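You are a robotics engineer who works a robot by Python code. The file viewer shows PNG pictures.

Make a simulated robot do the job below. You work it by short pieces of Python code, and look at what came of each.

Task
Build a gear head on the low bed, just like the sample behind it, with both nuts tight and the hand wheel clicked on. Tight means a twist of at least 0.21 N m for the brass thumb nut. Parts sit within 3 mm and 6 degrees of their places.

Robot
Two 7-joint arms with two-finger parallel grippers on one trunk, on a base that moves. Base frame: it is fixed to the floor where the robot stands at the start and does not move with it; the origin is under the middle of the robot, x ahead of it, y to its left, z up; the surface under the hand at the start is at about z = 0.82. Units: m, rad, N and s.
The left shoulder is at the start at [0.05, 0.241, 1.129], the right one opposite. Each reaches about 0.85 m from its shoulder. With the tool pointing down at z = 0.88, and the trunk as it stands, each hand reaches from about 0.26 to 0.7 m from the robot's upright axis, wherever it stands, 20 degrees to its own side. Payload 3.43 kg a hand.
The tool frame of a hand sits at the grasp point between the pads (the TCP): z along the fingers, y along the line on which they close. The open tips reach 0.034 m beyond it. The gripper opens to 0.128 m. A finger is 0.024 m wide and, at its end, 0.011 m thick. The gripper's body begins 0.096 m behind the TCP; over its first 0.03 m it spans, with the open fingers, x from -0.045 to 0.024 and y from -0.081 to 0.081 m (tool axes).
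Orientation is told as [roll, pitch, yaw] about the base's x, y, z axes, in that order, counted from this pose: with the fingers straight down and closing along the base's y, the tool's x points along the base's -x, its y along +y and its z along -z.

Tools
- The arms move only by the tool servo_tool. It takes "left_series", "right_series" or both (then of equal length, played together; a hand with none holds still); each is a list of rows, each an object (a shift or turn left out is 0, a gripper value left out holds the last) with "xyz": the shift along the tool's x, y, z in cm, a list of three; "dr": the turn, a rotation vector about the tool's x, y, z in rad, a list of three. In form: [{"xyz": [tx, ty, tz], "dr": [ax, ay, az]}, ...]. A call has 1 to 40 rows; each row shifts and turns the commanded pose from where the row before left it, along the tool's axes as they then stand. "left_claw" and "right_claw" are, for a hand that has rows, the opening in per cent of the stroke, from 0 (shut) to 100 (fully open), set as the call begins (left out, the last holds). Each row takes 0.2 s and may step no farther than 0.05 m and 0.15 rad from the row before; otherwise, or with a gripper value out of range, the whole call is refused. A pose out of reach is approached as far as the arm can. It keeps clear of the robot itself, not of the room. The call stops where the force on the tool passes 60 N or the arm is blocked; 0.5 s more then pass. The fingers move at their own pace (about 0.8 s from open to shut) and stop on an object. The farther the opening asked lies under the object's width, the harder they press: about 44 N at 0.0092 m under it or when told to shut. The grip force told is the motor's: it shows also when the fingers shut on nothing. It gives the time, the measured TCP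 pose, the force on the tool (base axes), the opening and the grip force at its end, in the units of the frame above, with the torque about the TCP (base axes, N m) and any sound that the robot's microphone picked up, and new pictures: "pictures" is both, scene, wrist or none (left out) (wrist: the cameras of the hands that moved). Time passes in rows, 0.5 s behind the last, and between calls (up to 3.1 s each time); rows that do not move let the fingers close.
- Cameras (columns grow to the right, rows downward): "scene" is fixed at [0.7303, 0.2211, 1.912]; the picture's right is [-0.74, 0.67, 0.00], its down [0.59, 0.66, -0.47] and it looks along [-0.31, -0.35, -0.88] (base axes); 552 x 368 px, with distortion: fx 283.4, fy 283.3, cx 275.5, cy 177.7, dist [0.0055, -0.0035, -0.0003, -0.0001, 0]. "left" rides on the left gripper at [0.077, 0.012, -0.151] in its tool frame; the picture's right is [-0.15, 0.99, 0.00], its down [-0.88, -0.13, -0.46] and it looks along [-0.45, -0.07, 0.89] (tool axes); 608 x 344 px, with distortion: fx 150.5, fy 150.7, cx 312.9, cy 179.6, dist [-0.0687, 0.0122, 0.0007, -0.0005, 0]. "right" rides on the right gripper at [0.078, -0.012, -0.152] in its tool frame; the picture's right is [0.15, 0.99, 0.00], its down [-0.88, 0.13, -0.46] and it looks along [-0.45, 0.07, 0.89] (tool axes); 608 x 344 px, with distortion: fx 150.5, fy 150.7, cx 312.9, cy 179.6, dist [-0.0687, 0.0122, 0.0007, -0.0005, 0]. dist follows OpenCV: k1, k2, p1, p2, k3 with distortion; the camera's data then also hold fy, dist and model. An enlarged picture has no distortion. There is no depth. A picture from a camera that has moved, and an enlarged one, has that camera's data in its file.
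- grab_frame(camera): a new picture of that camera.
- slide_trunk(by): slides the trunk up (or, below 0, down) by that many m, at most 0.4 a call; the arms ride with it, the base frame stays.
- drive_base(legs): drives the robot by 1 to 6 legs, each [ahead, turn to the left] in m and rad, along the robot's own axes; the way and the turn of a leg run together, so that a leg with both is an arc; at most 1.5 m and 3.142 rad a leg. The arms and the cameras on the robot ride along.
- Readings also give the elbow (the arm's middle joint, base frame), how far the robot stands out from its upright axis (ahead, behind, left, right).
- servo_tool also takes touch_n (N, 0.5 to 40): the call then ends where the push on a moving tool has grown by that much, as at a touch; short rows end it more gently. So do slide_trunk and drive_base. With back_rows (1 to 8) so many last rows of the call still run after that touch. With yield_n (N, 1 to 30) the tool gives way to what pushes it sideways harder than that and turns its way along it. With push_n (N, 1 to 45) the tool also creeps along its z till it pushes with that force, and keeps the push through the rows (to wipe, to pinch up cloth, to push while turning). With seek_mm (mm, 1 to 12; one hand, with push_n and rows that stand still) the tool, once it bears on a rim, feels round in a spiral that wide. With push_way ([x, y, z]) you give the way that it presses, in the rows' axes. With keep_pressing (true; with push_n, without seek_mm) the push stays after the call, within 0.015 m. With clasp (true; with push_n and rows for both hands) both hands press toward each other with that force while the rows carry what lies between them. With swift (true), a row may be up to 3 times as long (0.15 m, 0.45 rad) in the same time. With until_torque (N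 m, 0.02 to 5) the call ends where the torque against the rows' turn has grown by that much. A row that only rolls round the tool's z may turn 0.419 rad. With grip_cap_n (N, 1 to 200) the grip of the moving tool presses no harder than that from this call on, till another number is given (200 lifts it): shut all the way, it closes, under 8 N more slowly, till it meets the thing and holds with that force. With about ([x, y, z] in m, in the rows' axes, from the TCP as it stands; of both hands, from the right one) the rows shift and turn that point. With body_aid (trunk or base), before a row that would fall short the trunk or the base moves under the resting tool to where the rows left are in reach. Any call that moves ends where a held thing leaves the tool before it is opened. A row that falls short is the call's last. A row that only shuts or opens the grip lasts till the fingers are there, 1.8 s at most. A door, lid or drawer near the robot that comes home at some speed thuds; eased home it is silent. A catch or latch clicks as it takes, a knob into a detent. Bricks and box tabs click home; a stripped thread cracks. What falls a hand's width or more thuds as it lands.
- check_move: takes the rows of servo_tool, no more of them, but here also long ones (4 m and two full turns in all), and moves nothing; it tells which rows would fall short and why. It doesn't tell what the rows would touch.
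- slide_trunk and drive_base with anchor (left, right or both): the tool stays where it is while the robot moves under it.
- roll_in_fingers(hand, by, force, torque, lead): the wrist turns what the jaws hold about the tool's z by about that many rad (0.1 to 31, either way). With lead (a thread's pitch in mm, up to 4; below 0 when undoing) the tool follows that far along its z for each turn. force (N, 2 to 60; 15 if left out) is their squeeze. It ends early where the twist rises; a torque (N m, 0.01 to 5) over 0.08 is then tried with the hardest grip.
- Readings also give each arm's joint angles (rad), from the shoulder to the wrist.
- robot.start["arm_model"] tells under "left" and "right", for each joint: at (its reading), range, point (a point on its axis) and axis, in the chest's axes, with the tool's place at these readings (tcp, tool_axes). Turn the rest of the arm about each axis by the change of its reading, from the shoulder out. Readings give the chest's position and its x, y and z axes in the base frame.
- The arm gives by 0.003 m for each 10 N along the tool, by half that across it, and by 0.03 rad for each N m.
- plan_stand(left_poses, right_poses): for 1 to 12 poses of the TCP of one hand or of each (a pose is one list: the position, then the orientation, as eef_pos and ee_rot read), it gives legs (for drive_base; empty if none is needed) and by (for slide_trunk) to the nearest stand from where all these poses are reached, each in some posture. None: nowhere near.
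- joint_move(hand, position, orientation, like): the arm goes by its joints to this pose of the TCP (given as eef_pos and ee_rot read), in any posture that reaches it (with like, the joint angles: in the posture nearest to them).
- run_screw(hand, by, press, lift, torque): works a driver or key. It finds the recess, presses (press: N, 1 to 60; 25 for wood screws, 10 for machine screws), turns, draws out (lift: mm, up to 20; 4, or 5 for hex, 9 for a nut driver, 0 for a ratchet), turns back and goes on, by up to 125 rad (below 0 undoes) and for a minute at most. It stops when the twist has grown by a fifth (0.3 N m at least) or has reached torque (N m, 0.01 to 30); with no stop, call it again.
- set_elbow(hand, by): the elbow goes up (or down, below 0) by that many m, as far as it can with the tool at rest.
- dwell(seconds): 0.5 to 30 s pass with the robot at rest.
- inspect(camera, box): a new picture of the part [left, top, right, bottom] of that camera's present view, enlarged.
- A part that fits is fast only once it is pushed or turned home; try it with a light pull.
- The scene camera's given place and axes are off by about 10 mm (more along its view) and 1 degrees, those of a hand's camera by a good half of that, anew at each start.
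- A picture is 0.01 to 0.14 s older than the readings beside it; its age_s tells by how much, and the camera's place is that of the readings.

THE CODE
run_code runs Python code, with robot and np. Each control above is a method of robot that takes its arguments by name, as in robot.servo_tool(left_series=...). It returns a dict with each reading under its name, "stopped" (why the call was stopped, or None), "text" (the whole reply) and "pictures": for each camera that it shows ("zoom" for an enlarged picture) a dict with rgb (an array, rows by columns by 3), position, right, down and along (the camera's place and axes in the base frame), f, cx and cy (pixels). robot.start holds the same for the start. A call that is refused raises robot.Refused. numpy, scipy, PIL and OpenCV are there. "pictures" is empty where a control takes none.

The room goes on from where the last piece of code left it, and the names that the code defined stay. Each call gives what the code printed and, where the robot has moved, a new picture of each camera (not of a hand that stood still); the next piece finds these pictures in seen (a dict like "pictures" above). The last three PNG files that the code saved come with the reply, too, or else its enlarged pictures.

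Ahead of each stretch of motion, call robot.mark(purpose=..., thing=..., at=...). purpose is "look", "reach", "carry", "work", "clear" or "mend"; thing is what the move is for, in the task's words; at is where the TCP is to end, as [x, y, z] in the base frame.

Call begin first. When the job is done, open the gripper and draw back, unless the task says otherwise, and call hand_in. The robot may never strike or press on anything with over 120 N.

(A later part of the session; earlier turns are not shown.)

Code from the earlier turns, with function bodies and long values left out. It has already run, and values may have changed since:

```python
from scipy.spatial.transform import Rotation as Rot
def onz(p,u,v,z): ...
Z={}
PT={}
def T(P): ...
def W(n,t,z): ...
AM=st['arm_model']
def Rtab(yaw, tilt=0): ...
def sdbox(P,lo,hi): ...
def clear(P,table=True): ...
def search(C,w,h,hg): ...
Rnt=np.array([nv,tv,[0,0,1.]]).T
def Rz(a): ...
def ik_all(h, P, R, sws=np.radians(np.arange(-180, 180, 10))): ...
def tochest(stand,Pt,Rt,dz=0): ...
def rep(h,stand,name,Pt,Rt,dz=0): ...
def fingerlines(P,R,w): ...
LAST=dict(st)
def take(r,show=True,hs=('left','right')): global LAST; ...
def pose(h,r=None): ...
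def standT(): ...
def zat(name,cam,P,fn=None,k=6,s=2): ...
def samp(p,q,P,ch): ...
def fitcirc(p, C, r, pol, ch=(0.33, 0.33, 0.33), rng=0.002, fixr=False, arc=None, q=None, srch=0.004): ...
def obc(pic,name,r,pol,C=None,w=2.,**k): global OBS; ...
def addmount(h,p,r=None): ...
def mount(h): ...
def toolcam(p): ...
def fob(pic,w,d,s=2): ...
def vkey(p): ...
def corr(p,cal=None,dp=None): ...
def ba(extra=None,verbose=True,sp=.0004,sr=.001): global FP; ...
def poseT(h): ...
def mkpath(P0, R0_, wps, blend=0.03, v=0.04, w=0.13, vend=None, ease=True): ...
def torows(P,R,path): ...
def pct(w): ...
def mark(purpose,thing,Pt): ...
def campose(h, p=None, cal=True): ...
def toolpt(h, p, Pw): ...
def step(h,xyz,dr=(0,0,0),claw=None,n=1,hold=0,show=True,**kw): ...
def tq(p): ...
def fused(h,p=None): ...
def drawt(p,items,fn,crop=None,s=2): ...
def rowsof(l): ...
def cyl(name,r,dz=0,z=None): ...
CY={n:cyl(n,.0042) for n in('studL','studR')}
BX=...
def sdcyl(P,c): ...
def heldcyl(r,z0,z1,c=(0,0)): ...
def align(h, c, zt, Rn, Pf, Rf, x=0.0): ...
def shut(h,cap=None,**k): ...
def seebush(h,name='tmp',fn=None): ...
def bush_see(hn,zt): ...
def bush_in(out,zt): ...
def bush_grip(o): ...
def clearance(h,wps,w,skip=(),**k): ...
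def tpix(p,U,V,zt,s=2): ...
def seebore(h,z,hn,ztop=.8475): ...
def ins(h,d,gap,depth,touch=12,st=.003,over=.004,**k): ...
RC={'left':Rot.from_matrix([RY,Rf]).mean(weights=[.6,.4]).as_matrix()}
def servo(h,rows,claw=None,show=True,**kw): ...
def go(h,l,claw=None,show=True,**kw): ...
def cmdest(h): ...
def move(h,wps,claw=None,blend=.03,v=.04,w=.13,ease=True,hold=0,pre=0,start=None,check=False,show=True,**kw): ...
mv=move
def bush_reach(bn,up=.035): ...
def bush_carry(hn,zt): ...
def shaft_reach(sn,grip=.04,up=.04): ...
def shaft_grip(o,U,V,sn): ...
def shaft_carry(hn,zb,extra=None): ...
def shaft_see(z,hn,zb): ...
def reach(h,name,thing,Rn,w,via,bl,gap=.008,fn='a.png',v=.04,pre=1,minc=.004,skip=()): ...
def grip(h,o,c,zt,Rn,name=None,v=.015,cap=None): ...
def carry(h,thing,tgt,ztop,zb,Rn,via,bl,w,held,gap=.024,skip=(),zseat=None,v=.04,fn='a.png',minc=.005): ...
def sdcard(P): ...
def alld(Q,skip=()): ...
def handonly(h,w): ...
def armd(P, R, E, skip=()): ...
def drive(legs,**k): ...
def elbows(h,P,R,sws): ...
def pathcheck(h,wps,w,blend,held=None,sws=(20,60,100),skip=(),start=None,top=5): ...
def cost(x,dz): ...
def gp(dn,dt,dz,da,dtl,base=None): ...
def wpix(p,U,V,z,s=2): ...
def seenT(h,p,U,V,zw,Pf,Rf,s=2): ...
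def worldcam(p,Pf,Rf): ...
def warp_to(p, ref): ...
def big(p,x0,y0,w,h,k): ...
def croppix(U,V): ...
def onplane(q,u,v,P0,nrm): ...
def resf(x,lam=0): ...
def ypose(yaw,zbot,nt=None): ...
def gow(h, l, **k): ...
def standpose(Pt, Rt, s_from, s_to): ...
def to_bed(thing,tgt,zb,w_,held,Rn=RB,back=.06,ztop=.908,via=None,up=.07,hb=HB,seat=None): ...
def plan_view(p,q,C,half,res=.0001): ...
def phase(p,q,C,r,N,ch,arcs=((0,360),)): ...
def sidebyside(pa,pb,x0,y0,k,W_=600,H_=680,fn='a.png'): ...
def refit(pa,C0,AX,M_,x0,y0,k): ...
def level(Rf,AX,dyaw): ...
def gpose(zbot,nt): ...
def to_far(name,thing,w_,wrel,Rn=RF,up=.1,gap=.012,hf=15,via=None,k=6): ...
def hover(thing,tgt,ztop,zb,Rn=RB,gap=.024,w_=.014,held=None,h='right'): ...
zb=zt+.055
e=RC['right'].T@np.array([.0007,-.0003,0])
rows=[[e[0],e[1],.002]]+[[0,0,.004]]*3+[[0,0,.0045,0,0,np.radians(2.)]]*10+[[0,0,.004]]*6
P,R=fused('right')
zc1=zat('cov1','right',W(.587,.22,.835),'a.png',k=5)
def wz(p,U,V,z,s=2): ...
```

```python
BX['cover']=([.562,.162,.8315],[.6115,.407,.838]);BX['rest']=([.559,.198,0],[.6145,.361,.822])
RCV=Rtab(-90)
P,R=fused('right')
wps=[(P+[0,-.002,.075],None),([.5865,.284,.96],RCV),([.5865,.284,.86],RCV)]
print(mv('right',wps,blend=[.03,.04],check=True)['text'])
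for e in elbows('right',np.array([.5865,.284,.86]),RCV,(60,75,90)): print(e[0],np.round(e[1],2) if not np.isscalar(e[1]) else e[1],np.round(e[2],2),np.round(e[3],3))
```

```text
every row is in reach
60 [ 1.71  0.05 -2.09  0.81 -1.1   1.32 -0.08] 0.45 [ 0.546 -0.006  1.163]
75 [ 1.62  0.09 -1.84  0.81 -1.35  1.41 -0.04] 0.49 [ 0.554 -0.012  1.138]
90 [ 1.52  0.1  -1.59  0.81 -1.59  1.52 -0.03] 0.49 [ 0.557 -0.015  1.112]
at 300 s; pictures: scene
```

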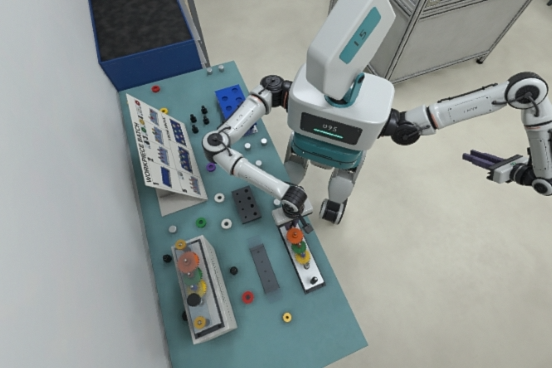

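```python
P,R=fused('right');Pc,Rc_=cmdest('right')
tg=np.array([.587,.2835,.838+.034+.014])
sh=np.array([0,-.0015,.002])
wps=[(P+[0,-.002,.075],None),(tg+[0,0,.065],RCV),(tg,RCV)];bl=[.025,.04]
print(pathcheck('right',wps,.064,bl,sws=(75,),skip=('TR','studR'),start=(P+[0,-.001,0],R)))
path=mkpath(Pc+sh,Rc_,wps,bl,.035,.13,ease=True)
rows=[dict(xyz=[float(v) for v in Rc_.T@sh*100],dr=[0,0,0])]+torows(Pc+sh,Rc_,path)
mark('reach','cover',[tg[0],tg[1],.86])
r=servo('right',rows,pct(.064),True)
P1,R1=fused('right');print(len(rows),np.round((P1-tg)*1000,1),np.degrees(Rot.from_matrix(R1@RCV.T).as_rotvec()))
z=zat('at_cover','right',W(.587,.3,.838),'a.png',k=2.2);addmount('right',z)
z3=zat('at_cover3','right',W(.587,.28,.838),'b.png',k=5)
z4=zat('at_cover4','right',W(.587,.365,.838),'c.png',k=4)
Pf,Rf=fused('right',z)
```

```text
[('GO', 14.0, 0), ('cover', 15.7, 36), ('S4', 25.9, 15), ('rest', 30.3, 36), ('table', 32.7, 36)] of 37
0.014029207364053976
t=303.1 stopped=None base=[0.0801, -0.1492, 0.476] chest=[0.0815, -0.15, 1.1286]
 right: T=[0.5861 0.2811 0.8865] rpy=[ -0.06  -0.06 -89.88] w=0.0636 g=0.0 F=[0.2, -0.5, 0.0] M=[-0.03, 0.01, -0.01] q=[ 1.57  0.11 -1.6   0.83 -1.54  1.55 -0.02] elb=[ 0.56  -0.016  1.129]
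  > right joints allow a turn about the tool's z of: [2.967, -2.967]
12 [-0.8 -2.2  0.9] [0.0035 0.1144 0.104 ]
at 303 s; pictures: scene, right, a.png, b.png, c.png
```

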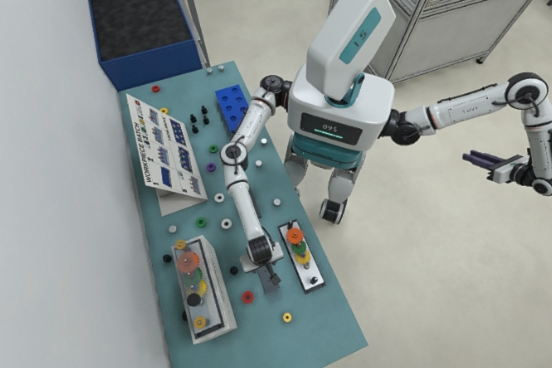

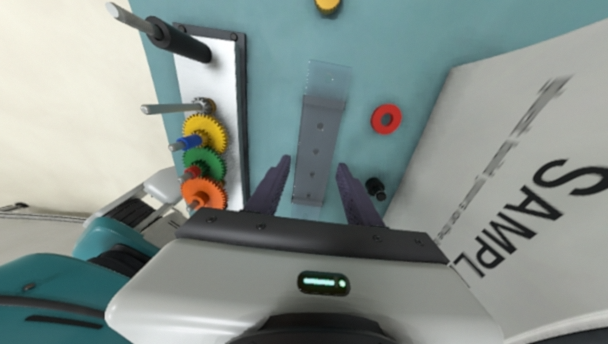

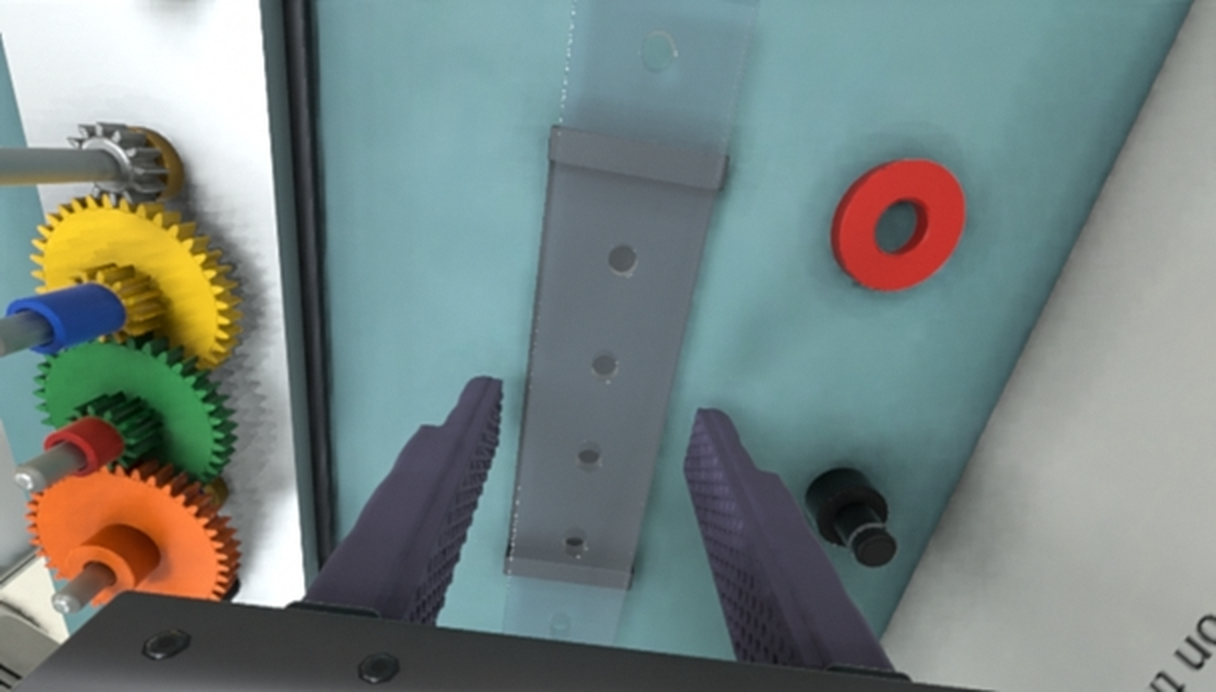

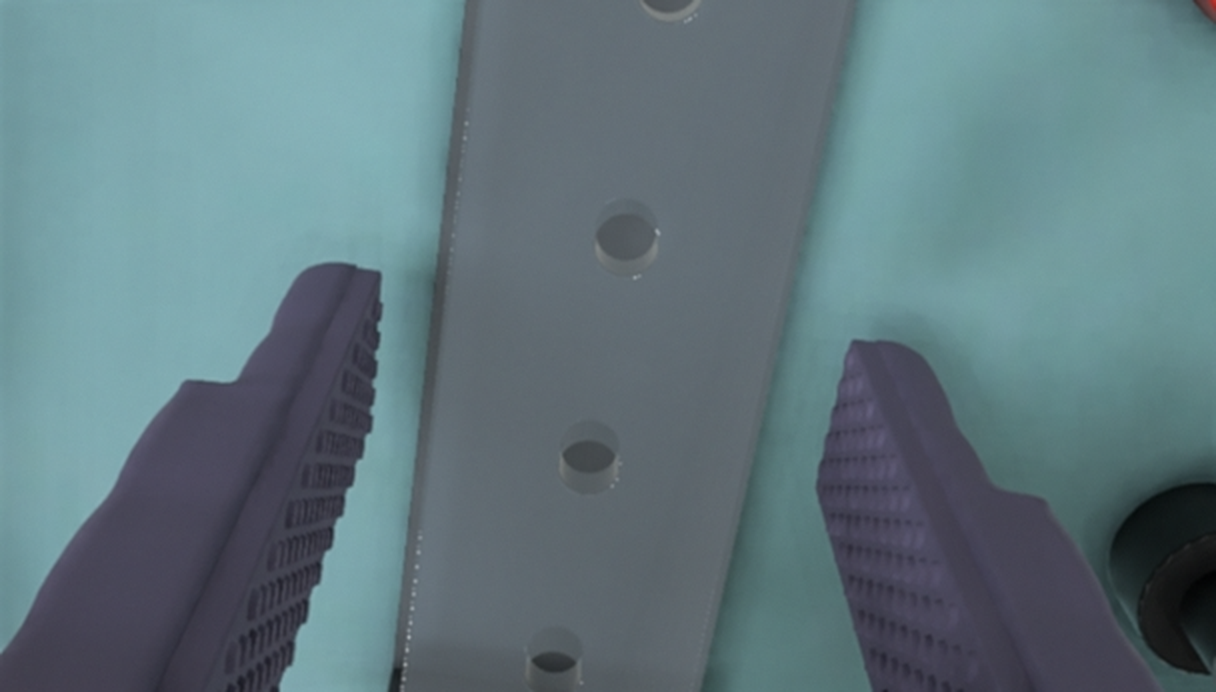

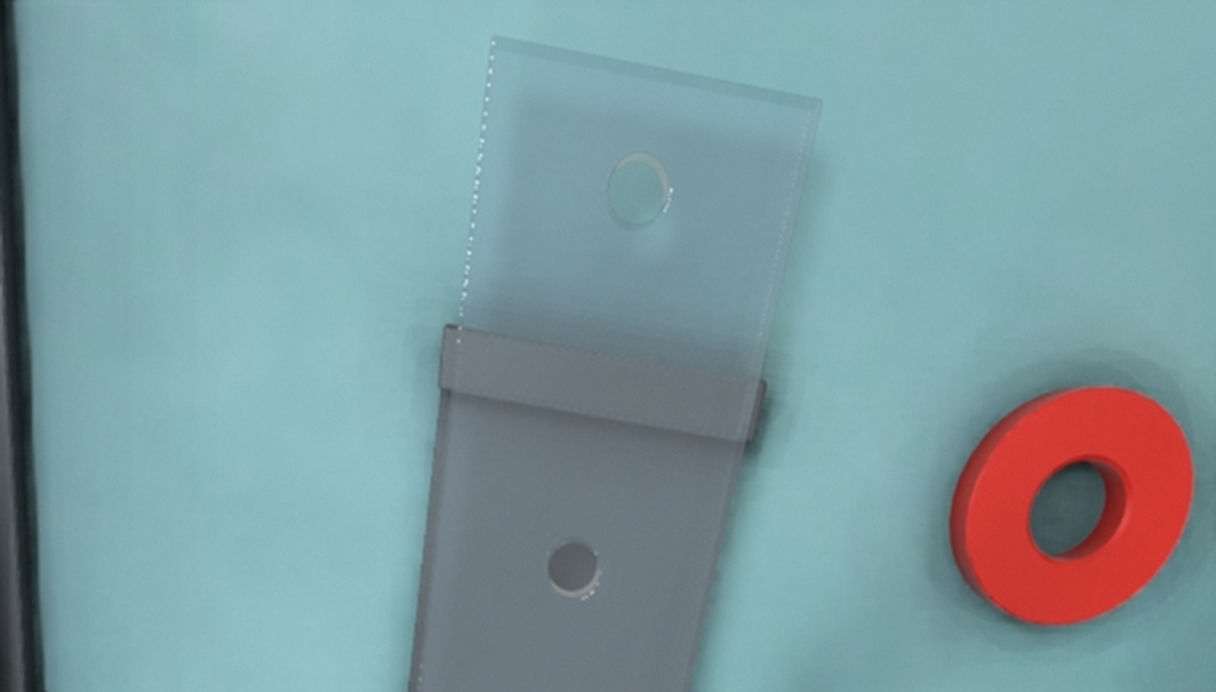

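```python
Hs=[]
for p,U,V in[(z4,640,188),(z4,574,571),(z3,627,246),(z3,589,467),(z3,553,680)]:
    w_=seenT('right',p,U,V,.838,Pf,Rf);Hs.append(w_);print(w_,Rf.T@(w_-Pf))
Hs=np.array(Hs);k=np.polyfit(Hs[:,1],Hs[:,0],1);print(np.degrees(k[0]),np.polyval(k,.284))
print('corners',seenT('right',z4,492,36,.838,Pf,Rf),seenT('right',z4,823,99,.838,Pf,Rf))
print('hole dia',np.linalg.norm(seenT('right',z4,609,188,.838,Pf,Rf)-seenT('right',z4,671,190,.838,Pf,Rf)),np.linalg.norm(seenT('right',z3,595,245,.838,Pf,Rf)-seenT('right',z3,659,247,.838,Pf,Rf)),np.linalg.norm(seenT('right',z4,547,570,.838,Pf,Rf)-seenT('right',z4,600,572,.838,Pf,Rf)))
print(Pf,np.degrees(Rot.from_matrix(Rf@RCV.T).as_rotvec()))
print(np.diff(Hs[:,1]),[np.round(T(PT[k_]),4) for k_ in('studL','h1','h2','h3','h4','studR')])
```

```text
[0.5882 0.3896 0.838 ] [0.1083 0.0023 0.0489]
[0.5878 0.3327 0.838 ] [0.0514 0.0018 0.0489]
[0.5877 0.2966 0.838 ] [0.0153 0.0016 0.0489]
[0.5874 0.2607 0.838 ] [-0.0207  0.0013  0.0489]
[0.5873 0.2204 0.838 ] [-0.061   0.001   0.0489]
0.31227602441754637 0.5875715684815576
corners [0.5631 0.4044 0.838 ] [0.613  0.4044 0.838 ]
hole dia 0.009564501898006996 0.009252710510755685 0.009422316564469511
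[0.5862 0.2813 0.8869] [0.0005 0.1116 0.1048]
[-0.0569 -0.0361 -0.0359 -0.0403] [array([0.4418, 0.3962, 0.9205]), array([0.4415, 0.3393, 0.839 ]), array([0.4414, 0.3033, 0.8391]), array([0.4413, 0.2673, 0.839 ]), array([0.4411, 0.2284, 0.839 ]), array([0.4411, 0.1831, 0.9205])]
at 303 s; pictures: none, as the robot has not moved
```

```python
RCV=Rtab(-90.25)
cc=Rf.T@(np.array([.5876,.283,.838])-Pf)
zt=grip('right',(z,Pf,Rf,None),cc,.022,RCV);print(zt)
z3=zat('tmp','right',W(.587,.29,.838),'b.png',k=3)
```

```text
t=305.3 stopped=None base=[0.0801, -0.1492, 0.476] chest=[0.0815, -0.1499, 1.1286]
 right: T=[0.5893 0.2831 0.8578] rpy=[ -0.29   0.11 -90.4 ] w=0.0494 g=43.5 F=[-0.2, 0.6, 0.0] M=[0.03, 0.04, -0.03] q=[ 1.53  0.1  -1.62  0.8  -1.56  1.5  -0.03] elb=[ 0.557 -0.014  1.115]
  > left_mean force: [0.13, -0.21, 0.22]
  > right_mean force: [-0.12, 0.19, -0.05]
  > right joints allow a turn about the tool's z of: [2.967, -2.967]
0.02042119060217018
at 305 s; pictures: scene, right, b.png
```

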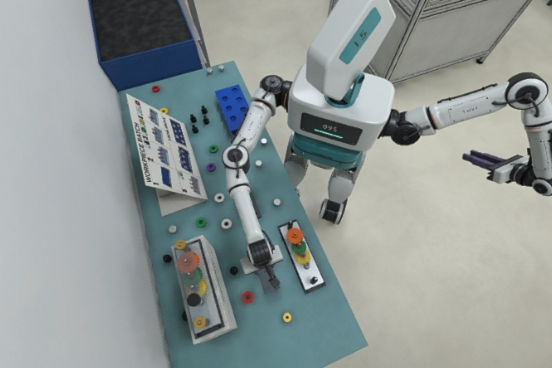

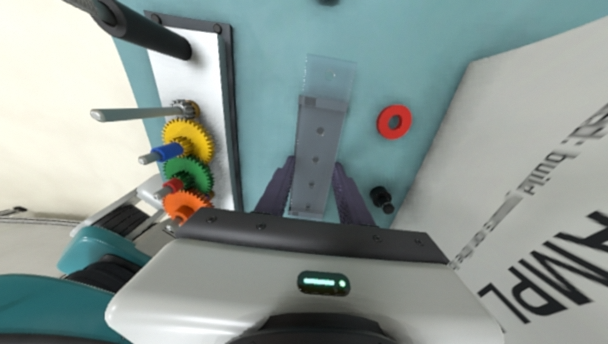

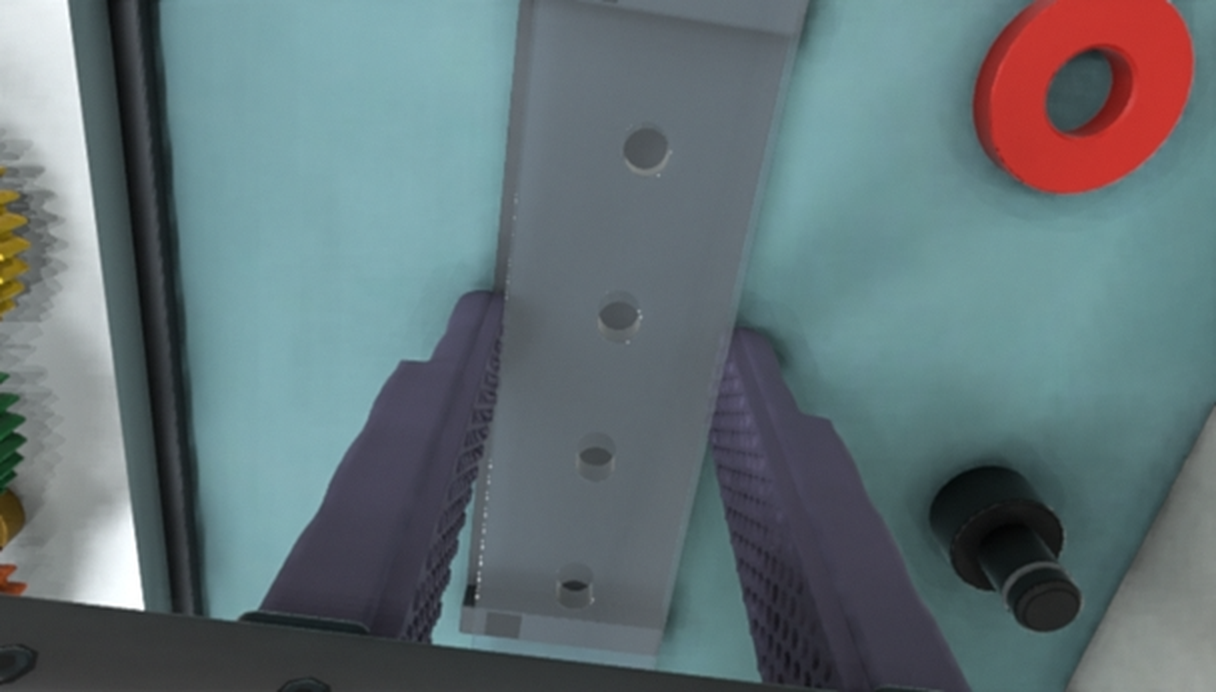

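```python
zb=zt+.0063
BX.pop('cover');BX['restbars']=([.559,.198,0],[.6145,.361,.8315])
held=np.array([[x,y,zz] for x in np.linspace(-.122,.122,40) for y in np.linspace(-.025,.025,6) for zz in(zt,zb)])
P,R=fused('right')
tg=np.array([.4422,.2897,.922+.008+zb])
wps=[([P[0],P[1],.98],None),([tg[0],tg[1],.98],RCV),(tg,RCV)];bl=[.06,.018]
print(pathcheck('right',wps,.05,bl,held=held,sws=(75,),skip=('restbars','rest','table'),top=7))
mark('carry','cover',[tg[0],tg[1],.8945+zb])
mv('right',wps,blend=bl,v=.03)
P,R=poseT('right')
z=zat('tmp','right',Rnt@(P+R@[.0,0,zb]),'a.png',k=4);addmount('right',z)
z4=zat('tmp4','right',Rnt@(P+R@[.08,0,zb]),'b.png',k=4)
z5=zat('tmp5','right',Rnt@(P+R@[-.075,0,zb]),'c.png',k=6)
Pf,Rf=fused('right',z);print(Pf,np.degrees(Rot.from_matrix(Rf@RCV.T).as_rotvec()))
```

```text
[('S1', 7.6, 32), ('studR', 8.6, 32), ('studL', 8.6, 32), ('S3', 21.5, 32), ('S4', 21.5, 32), ('S2', 21.5, 32), ('L2b', 34.4, 32)] of 33
0.007565290734765029
t=307.9 stopped=None base=[0.0801, -0.1492, 0.476] chest=[0.0817, -0.1499, 1.1286]
 right: T=[0.4427 0.2915 0.9563] rpy=[ -0.17   0.11 -90.4 ] w=0.0494 g=44.0 F=[0.3, 0.4, -1.3] M=[0.0, 0.01, -0.03] q=[ 1.69 -0.01 -1.54  1.09 -1.47  1.65  0.38] elb=[0.533 0.006 1.168]
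  > right joints allow a turn about the tool's z of: [2.618, -3.316]
  rows 11 err mm [-1.   0.9 -0.5] deg [ 0.05  0.2  -0.18]
[0.4412 0.2906 0.9562] [ 0.0494  0.2014 -0.1746]
at 308 s; pictures: scene, right, a.png, b.png, c.png
```

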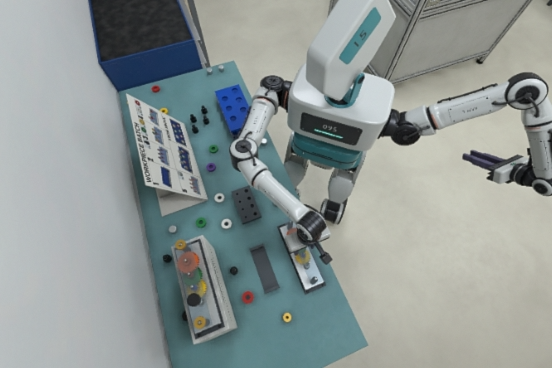

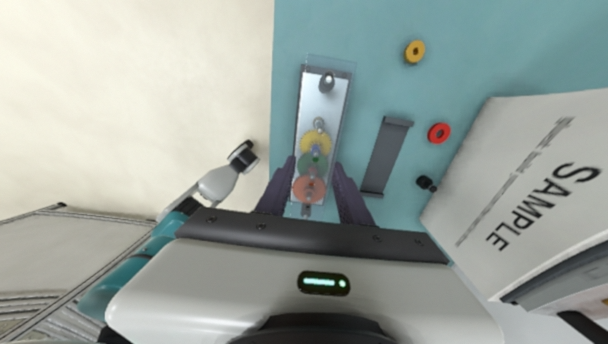

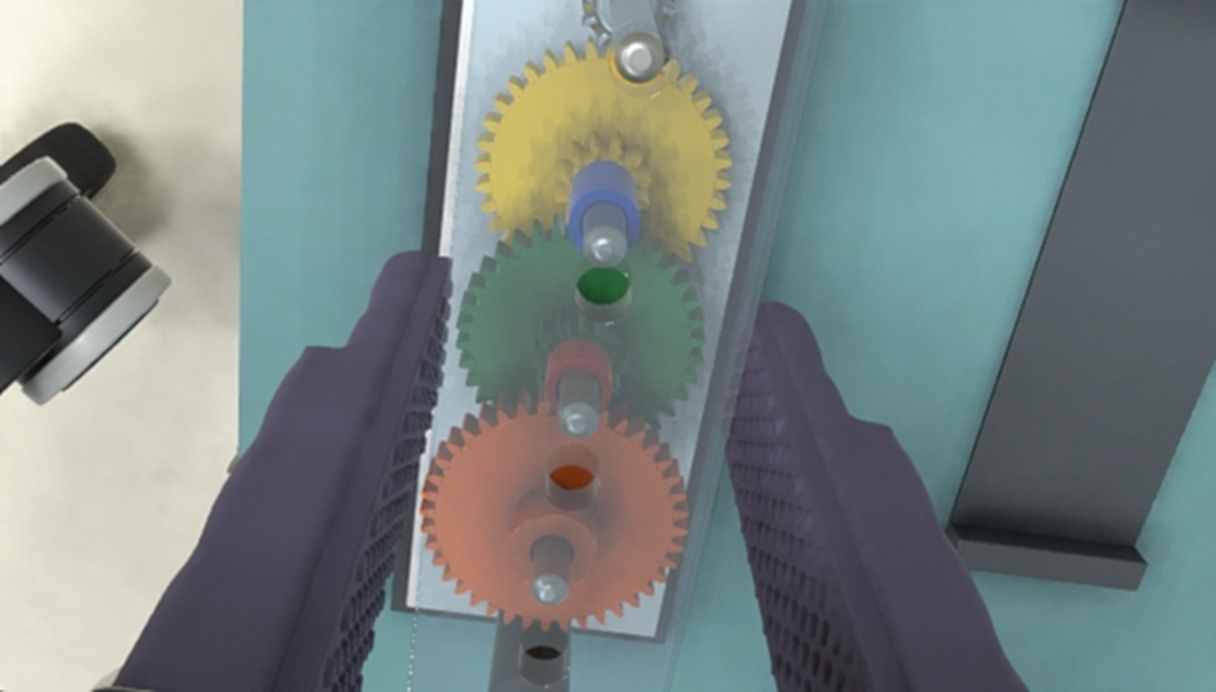

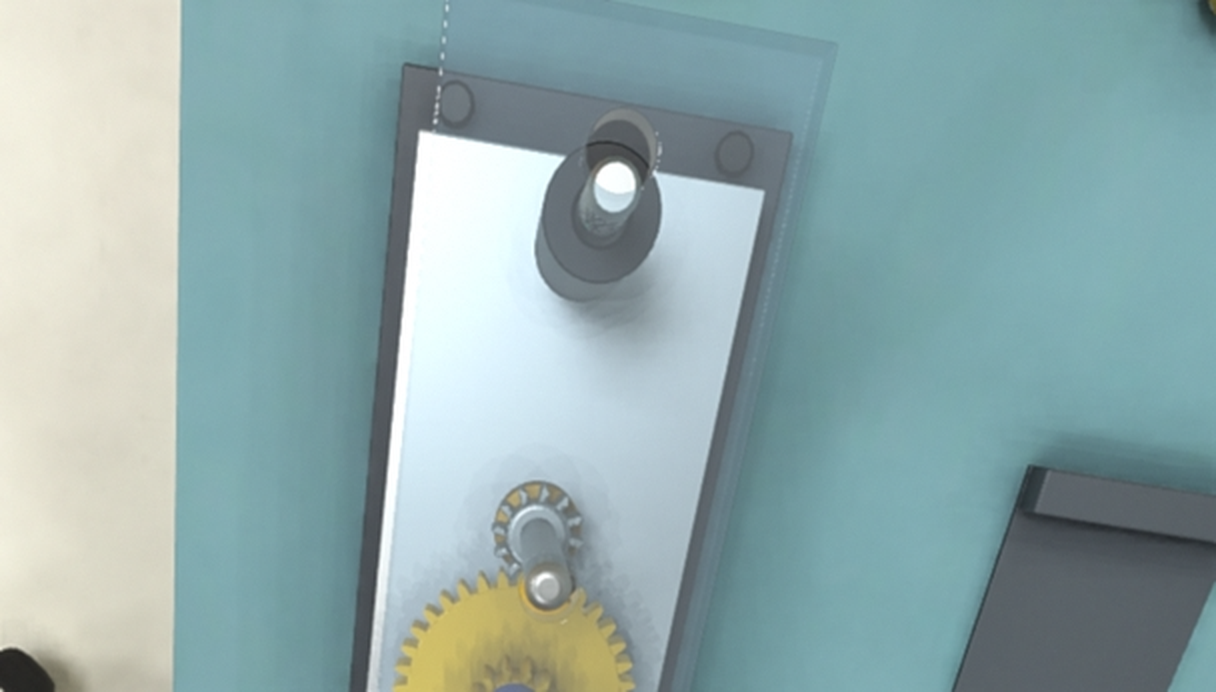

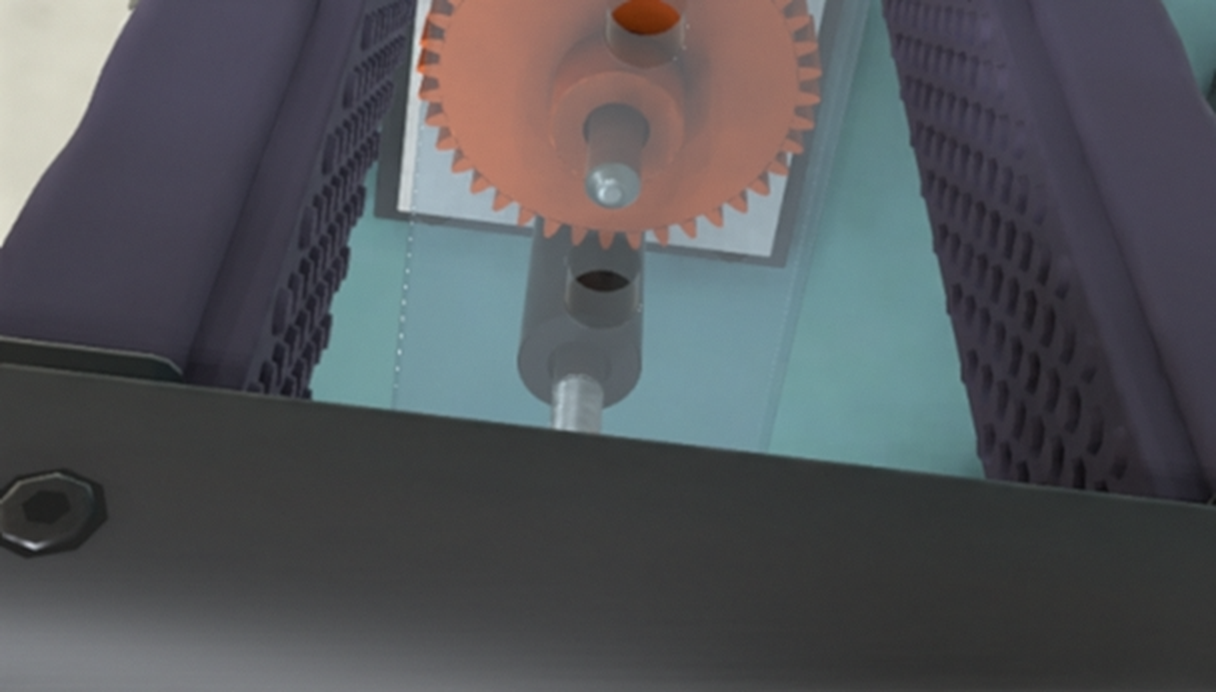

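```python
def tw(p,U,V,zw): return Rf.T@(seenT('right',p,U,V,zw,Pf,Rf)-Pf)
zm=(zt+zb)/2
holes={'c0':tpix(z4,622,150,zm),'c1':tpix(z,638,66,zt),'c2':tpix(z,603,286,zm),'c3':tpix(z,572,477,zm),'c4':tpix(z5,603,280,zm)}
pins={'c0':tw(z4,614,187,.921),'c1':tw(z,638,58,.922),'c2':tw(z,604,249,.908),'c3':tw(z,577,421,.908),'c4':tw(z5,611,191,.908)}
for k_ in holes: print(k_,holes[k_],pins[k_],np.round((pins[k_]-holes[k_])[:2]*1000,1),Pf+Rf@pins[k_])
sRb=tw(z5,578,371,.8945);print('studR at pillar top',sRb,Pf+Rf@sRb, 'c5 est',holes['c4']+[-.0453,0,0])
print(tw(z5,577,428,.915))
```

```text
c0 [0.1071 0.0008 0.0236] [0.1045 0.0013 0.0353] [-2.6  0.5] [0.4432 0.3951 0.921 ]
c1 [0.0494 0.0003 0.0204] [0.0483 0.001  0.0342] [-1.1  0.7] [0.4425 0.339  0.922 ]
c2 [0.014  0.0007 0.0236] [0.0122 0.0014 0.0482] [-1.8  0.7] [0.4426 0.3028 0.908 ]
c3 [-0.022   0.0008  0.0236] [-0.0232  0.0016  0.0482] [-1.1  0.8] [0.4425 0.2675 0.908 ]
c4 [-0.061   0.001   0.0236] [-0.0644  0.0017  0.0481] [-3.3  0.7] [0.4422 0.2263 0.908 ]
studR at pillar top [-0.109   0.0019  0.0616] [0.4421 0.1817 0.8945] c5 est [-0.1063  0.001   0.0236]
[-0.1021  0.0019  0.0411]
at 308 s; pictures: none, as the robot has not moved
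```

```python
rows=[[-.0023,.0007,.002],[0,0,.003]]+[[0,0,.003]]*11
r=go('right',rows,touch_n=12)
P,R=fused('right');print(P,'bottom',P[2]-zb,np.degrees(Rot.from_matrix(R@RCV.T).as_rotvec()),Rnt.T@np.array(LAST['right_ft_force']))
z=zat('tmp','right',Rnt@(P+R@[.0,0,zb]),'a.png',k=4)
z4=zat('tmp4','right',Rnt@(P+R@[.08,0,zb]),'b.png',k=4)
zs_=zat('tmp6','scene',W(.44,.3,.9),'c.png',k=6)
```

```text
t=310.9 stopped=None base=[0.0801, -0.1493, 0.476] chest=[0.081, -0.1504, 1.1288]
 right: T=[0.4423 0.2892 0.9219] rpy=[ -0.29   0.11 -90.4 ] w=0.0494 g=43.5 F=[-0.6, -1.6, 4.4] M=[-0.02, 0.05, 0.02] q=[ 1.64  0.   -1.57  1.12 -1.5   1.59  0.39] elb=[0.538 0.002 1.151]
  > right joints allow a turn about the tool's z of: [2.618, -3.316]
[0.4423 0.2887 0.9223] bottom 0.8955384496389079 [ 0.1134  0.314  -0.1822] [ 0.0009 -1.7088  4.4   ]
at 311 s; pictures: scene, right, a.png, b.png, c.png
```

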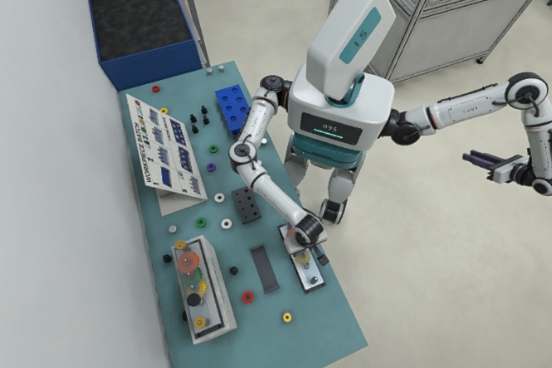

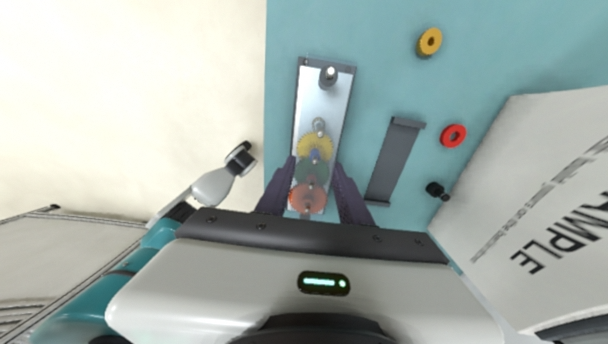

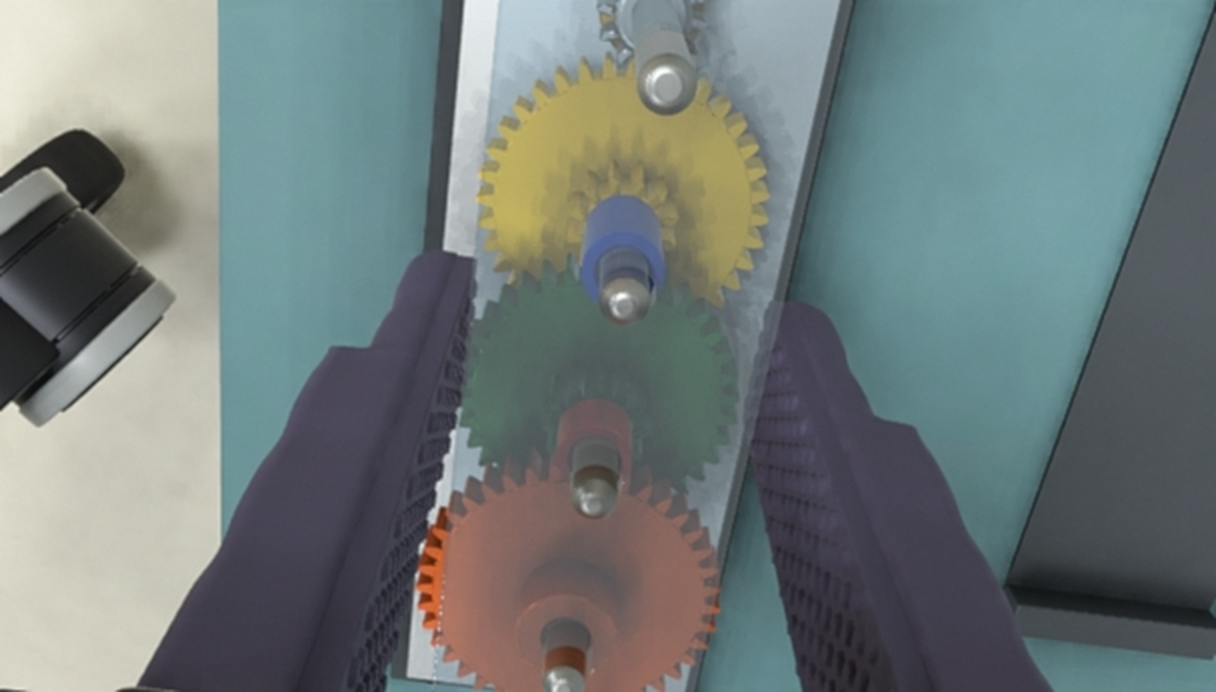

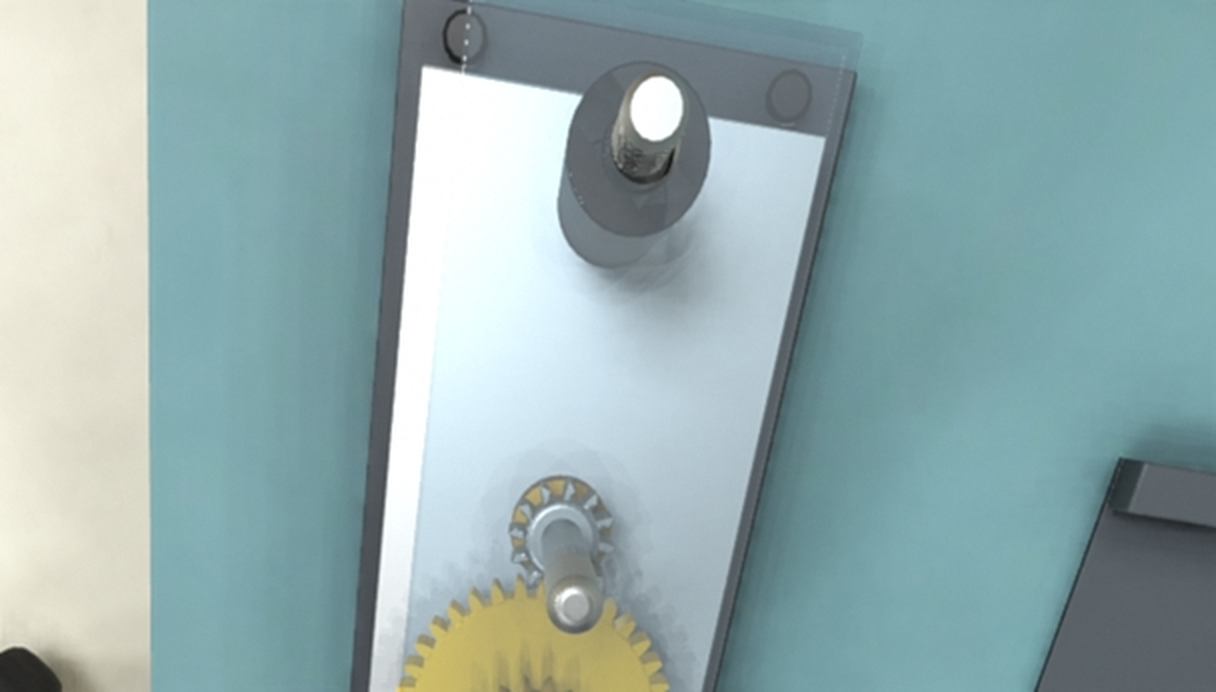

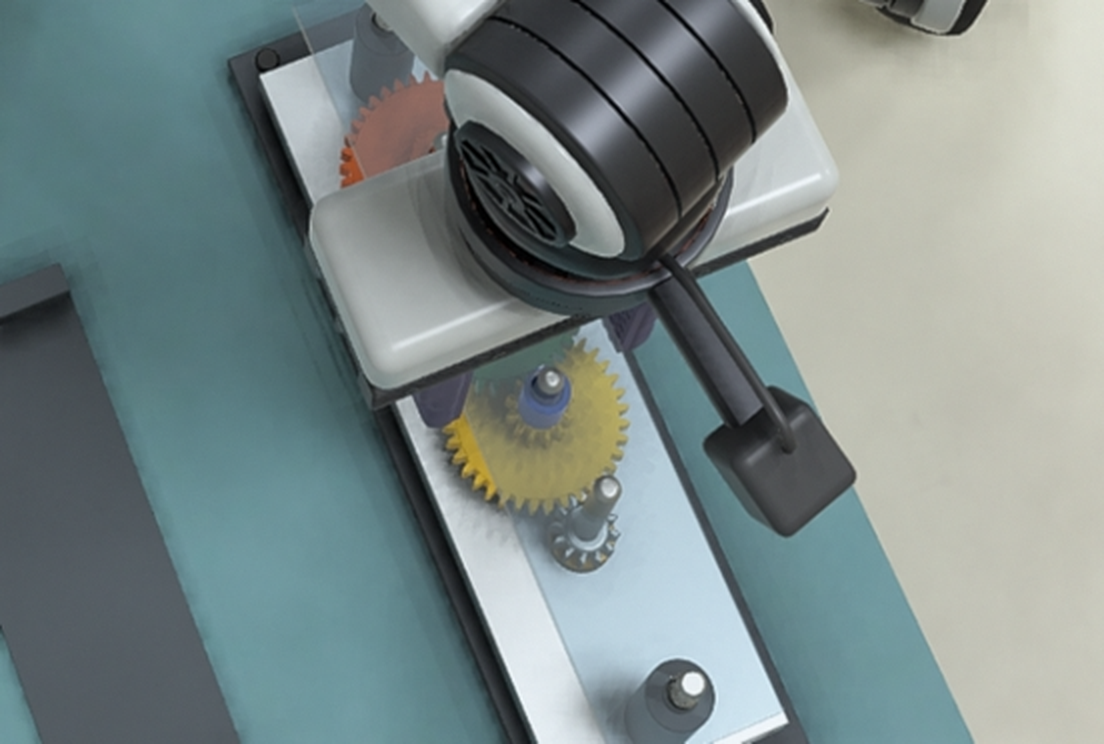

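```python
zn=zat('nutA_r','right',PT['nutA'],'a.png',k=8)
zn2=zat('nutB_s','scene',PT['nutB'],'b.png',k=5)
print([k for k in Z.keys()])
```

```text
['s_bed1', 's_bed2', 's_smp', 'l_bed', 'r_blk', 'r_bed', 'zs1', 'zs2', 'zs4', 'zs5', 'zs6', 'zl1', 'zl2', 'zr1', 'zfl', 'zfs', 'S0scene', 'S0right', 'S0left', 's_wall', 'l_wall', 'r_wall', 's_rh', 's_lh', 's_p1', 's_p2', 'left_f0', 'left_f1', 'right_f0', 'right_f1', 'l_smp', 'l1_bed', 'l1_blk', 'r1_bed', 'r1_blk', 'l2_blk', 'l2_bed', 'l3_blk', 'l3_bed', 'l4_blk', 'l5', 'l6', 'l7', 'l8', 'l9', 'tmp', 'sh_s2', 'S1a', 'sh_s4', 'sh_s3', 'S2a', 'sh_s1', 'gap1', 'at_blue1', 'at_red1', 'at_tubeA', 's_gap', 'l_ped', 'l10_bed', 'l10_w', 'r10_far', 'y1', 'y1z', 'y1w', 'r_stool', 'y2', 'y2w', 'y3', 'smp_w', 'y4', 'y5', 'y6', 's_bedY', 's_bin', 'r11', 'r12', 'r12b', 'r12c', 'r13', 'r14', 'r15', 'r15p', 'r15g', 'r16', 'r17', 'at_orange', 'o1', 'o2', 'o2g', 'o3', 'o4', 'at_red2', 'at_blue2', 'at_tubeB', 'cov1', 'cov2', 'cov3', 'at_cover', 'at_cover3', 'at_cover4', 'tmp4', 'tmp5', 'tmp6', 'nutA_r', 'nutB_s']
at 311 s; pictures: a.png, b.png
```

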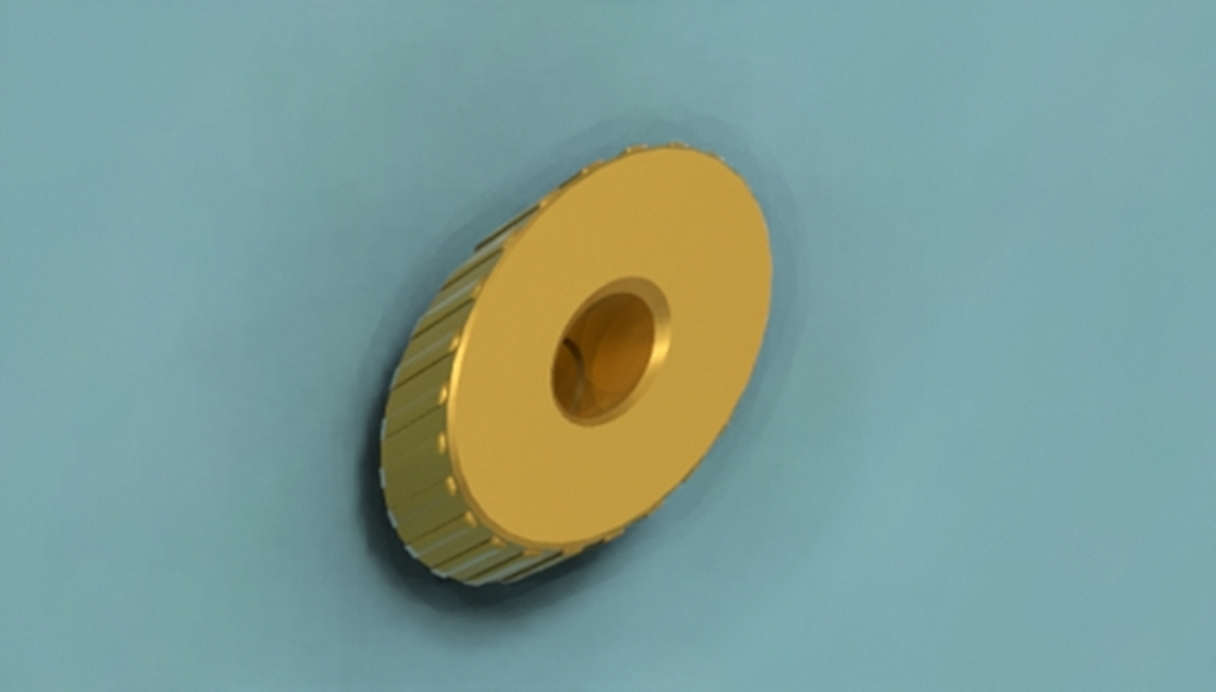

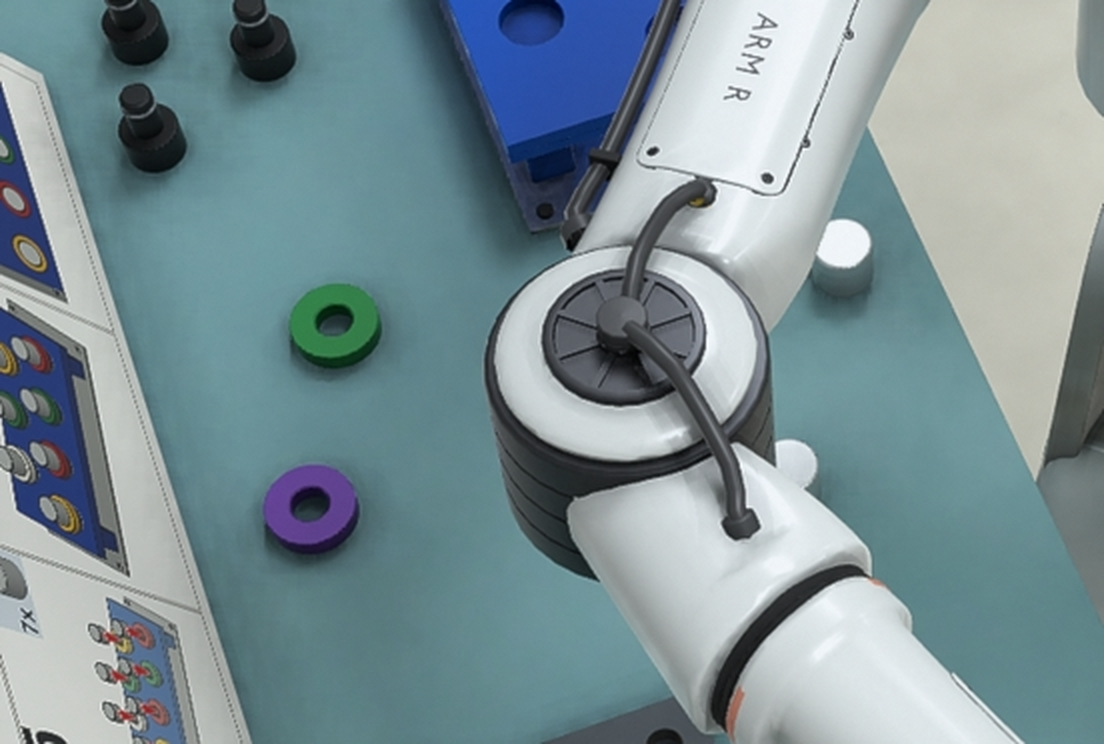

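```python
print(AM['right']['range'])
b=T(PT['nutB']);n0,t0,h0=standT()
for hd in(48,40,35,30,25,20,15):
  for yaw in(-90,-60):
    Pc,Rc_=tochest((n0,t0,hd),[b[0],b[1],.857],Rtab(yaw))
    s=ik_all('right',Pc,Rc_,np.radians([30,45,60,75,90,105]))
    print(hd,yaw,[(round(a[0]),round(float(a[2]),2)) for a in s], np.round(s[len(s)//2][1],2) if s else None)
P,R=fused('right')
for yaw in(-90,-60):
    print(mv('right',[(P+[0,0,.06],None),([.53,0,.98],None),([b[0],b[1],.93],Rtab(yaw)),([b[0],b[1],.857],Rtab(yaw))],blend=[.03,.1,.04],check=True)['text'])
```

```text
[[-1.15192, 2.96706], [-0.40143, 2.56563], [-2.56563, 2.56563], [0.03491, 2.51327], [-2.86234, 2.86234], [-2.00713, 2.00713], [-3.00197, 3.00197]]
48 -90 [] None
48 -60 [] None
40 -90 [] None
40 -60 [] None
35 -90 [(30, 0.03), (45, 0.03), (60, 0.03), (75, 0.03), (90, 0.03), (105, 0.03)] [-0.25  1.76  0.02  2.48 -1.65  1.28 -0.01]
35 -60 [(30, 0.03), (30, 0.03), (45, 0.03), (45, 0.03), (60, 0.03), (60, 0.03), (75, 0.03), (75, 0.03), (90, 0.03), (90, 0.03), (105, 0.03), (105, 0.03)] [-0.25  1.76  0.02  2.48  1.5  -1.28  2.61]
30 -90 [(30, 0.02), (45, 0.1), (60, 0.1), (75, 0.04), (75, 0.1), (90, 0.1), (105, 0.1)] [ 2.31  1.3  -2.52  2.42 -1.62  1.28 -0.01]
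30 -60 [(30, 0.02), (30, 0.02), (45, 0.1), (45, 0.1), (60, 0.1), (60, 0.1), (75, 0.04), (75, 0.04), (75, 0.1), (75, 0.1), (90, 0.1), (90, 0.1), (105, 0.1), (105, 0.1)] [ 2.31  1.3  -2.52  2.42 -1.62  1.28 -0.53]
25 -90 [(45, 0.17), (60, 0.17), (75, 0.17), (75, 0.06), (90, 0.17), (105, 0.17)] [-1.09  1.97  0.89  2.35 -1.6   1.28 -0.02]
25 -60 [(45, 0.17), (45, 0.17), (60, 0.17), (60, 0.17), (75, 0.17), (75, 0.17), (75, 0.06), (75, 0.06), (90, 0.17), (90, 0.17), (105, 0.17), (105, 0.17)] [-1.09  1.97  0.89  2.35  1.54 -1.28  2.6 ]
20 -90 [(45, 0.11), (60, 0.08), (60, 0.24), (75, 0.24), (90, 0.24), (105, 0.24)] [ 1.93  1.05 -2.11  2.27 -1.58  1.28 -0.05]
20 -60 [(45, 0.11), (45, 0.11), (60, 0.08), (60, 0.08), (60, 0.24), (60, 0.24), (75, 0.24), (75, 0.24), (90, 0.24), (90, 0.24), (105, 0.24), (105, 0.24)] [ 1.93  1.05 -2.11  2.27  1.56 -1.28  2.57]
15 -90 [(45, 0.02), (45, 0.03), (60, 0.2), (60, 0.15), (75, 0.32), (90, 0.32), (105, 0.25)] [-1.    2.36  0.77  2.19 -1.44  1.05 -0.1 ]
15 -60 [(45, 0.03), (45, 0.03), (60, 0.2), (60, 0.2), (60, 0.15), (60, 0.15), (75, 0.32), (75, 0.32), (90, 0.32), (90, 0.32), (105, 0.25), (105, 0.25)] [ 1.86  0.92 -2.03  2.19  1.58 -1.29  2.54]
right hand would fall short: row 14, 15, 16, 18 (row 14: joint 4 at its end (1 is at the shoulder); short by 0.042 m and 0.0 rad; the last pose is in reach with the trunk moved by 0.1 m; with body_aid the robot looks for a place from which the rows are in reach)
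right hand would fall short: row 14, 15, 16, 18 (row 14: joint 4 at its end (1 is at the shoulder); short by 0.042 m and 0.035 rad; the last pose is in reach with the trunk moved by 0.1 m; with body_aid the robot looks for a place from which the rows are in reach)
at 311 s; pictures: scene
```

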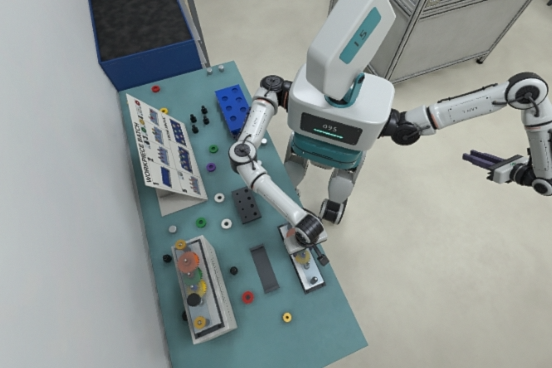

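```python
P,R=fused('right');b=T(PT['nutB']);RN=Rtab(-90)
pre=standpose([b[0],b[1]+.02,.955],RN,standT()[2],20)
wps=[(P+[0,0,.055],None),pre];bl=[.03]
print(pre[0],pathcheck('right',wps,.062,bl,sws=(75,)))
BX['cover2']=([.417,.167,.8945],[.468,.411,.901])
mark('clear','cover',pre[0])
mv('right',wps,claw=pct(.062),pre=1,blend=bl,v=.04)
mark('reach','brass thumb nut',[b[0],b[1],.857])
drive([[0,np.radians(20-standT()[2])]])
o=reach('right','nutB','brass thumb nut',RN,.044,[],[.012],gap=.012,pre=0,v=.025)
```

```text
[('studR', 13.5, 19), ('L2b', 23.8, 0), ('L3b', 24.7, 0), ('GGp', 25.4, 0), ('S2', 26.3, 0)] of 44
[ 0.5282 -0.0039  0.955 ] 0.013510898610176958
t=314.3 stopped=None base=[0.0801, -0.1492, 0.476] chest=[0.0815, -0.15, 1.1286]
 right: T=[ 0.5282 -0.0037  0.9508] rpy=[ -0.11   0.46 -62.03] w=0.0624 g=0.2 F=[-0.1, 0.8, -0.2] M=[0.01, 0.01, 0.0] q=[ 1.65  1.02 -1.44  2.23 -1.42  1.7  -0.  ] elb=[ 0.651 -0.279  1.145]
  > right joints allow a turn about the tool's z of: [2.967, -2.967]
  rows 12 err mm [-0.4  0.5 -3.3] deg [0.42 0.26 0.09]
t=316.2 stopped=None base=[0.0839, -0.1507, -0.01] chest=[0.0815, -0.1498, 1.1286]
 left: T=[-0.071   0.3875  1.0067] rpy=[-0.17 54.03 64.13] w=0.0255 g=0.1 F=[-0.7, 0.8, 0.1] M=[0.02, -0.01, 0.01] q=[ 0.31  2.37 -1.34  1.69  2.36 -1.79 -0.13] elb=[-0.041  0.329  1.328]
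 right: T=[ 0.532  -0.1985  0.9523] rpy=[  0.06   0.46 -89.59] w=0.0624 g=0.0 F=[0.1, 0.0, -0.3] M=[0.0, 0.01, 0.0] q=[ 1.65  1.02 -1.44  2.23 -1.41  1.7   0.  ] elb=[ 0.515 -0.5    1.145]
stand [ 0.132 -0.112 20.013]
clear mm: [('C2', 18.4, 19), ('table', 26.6, 19), ('fixbase', 57.9, 19), ('fix', 74.4, 15)] of 19
t=317.7 stopped=None base=[0.0839, -0.1507, -0.01] chest=[0.0816, -0.1499, 1.1286]
 right: T=[ 0.53   -0.2234  0.8785] rpy=[ -0.23  -0.23 -90.11] w=0.0443 g=0.0 F=[-0.6, 1.3, -0.1] M=[-0.02, -0.02, 0.0] q=[ 1.48  1.12 -1.53  2.29 -1.62  1.57 -0.05] elb=[ 0.497 -0.526  1.116]
  > right joints allow a turn about the tool's z of: [2.967, -2.967]
  rows 5 err mm [-2.  -0.7 -1.2] deg [-0.19  0.18 -0.17]
pred top [0.0008 0.0021 0.0448] [606.5693 360.7577]
at 318 s; pictures: scene, right, left, a.png
```

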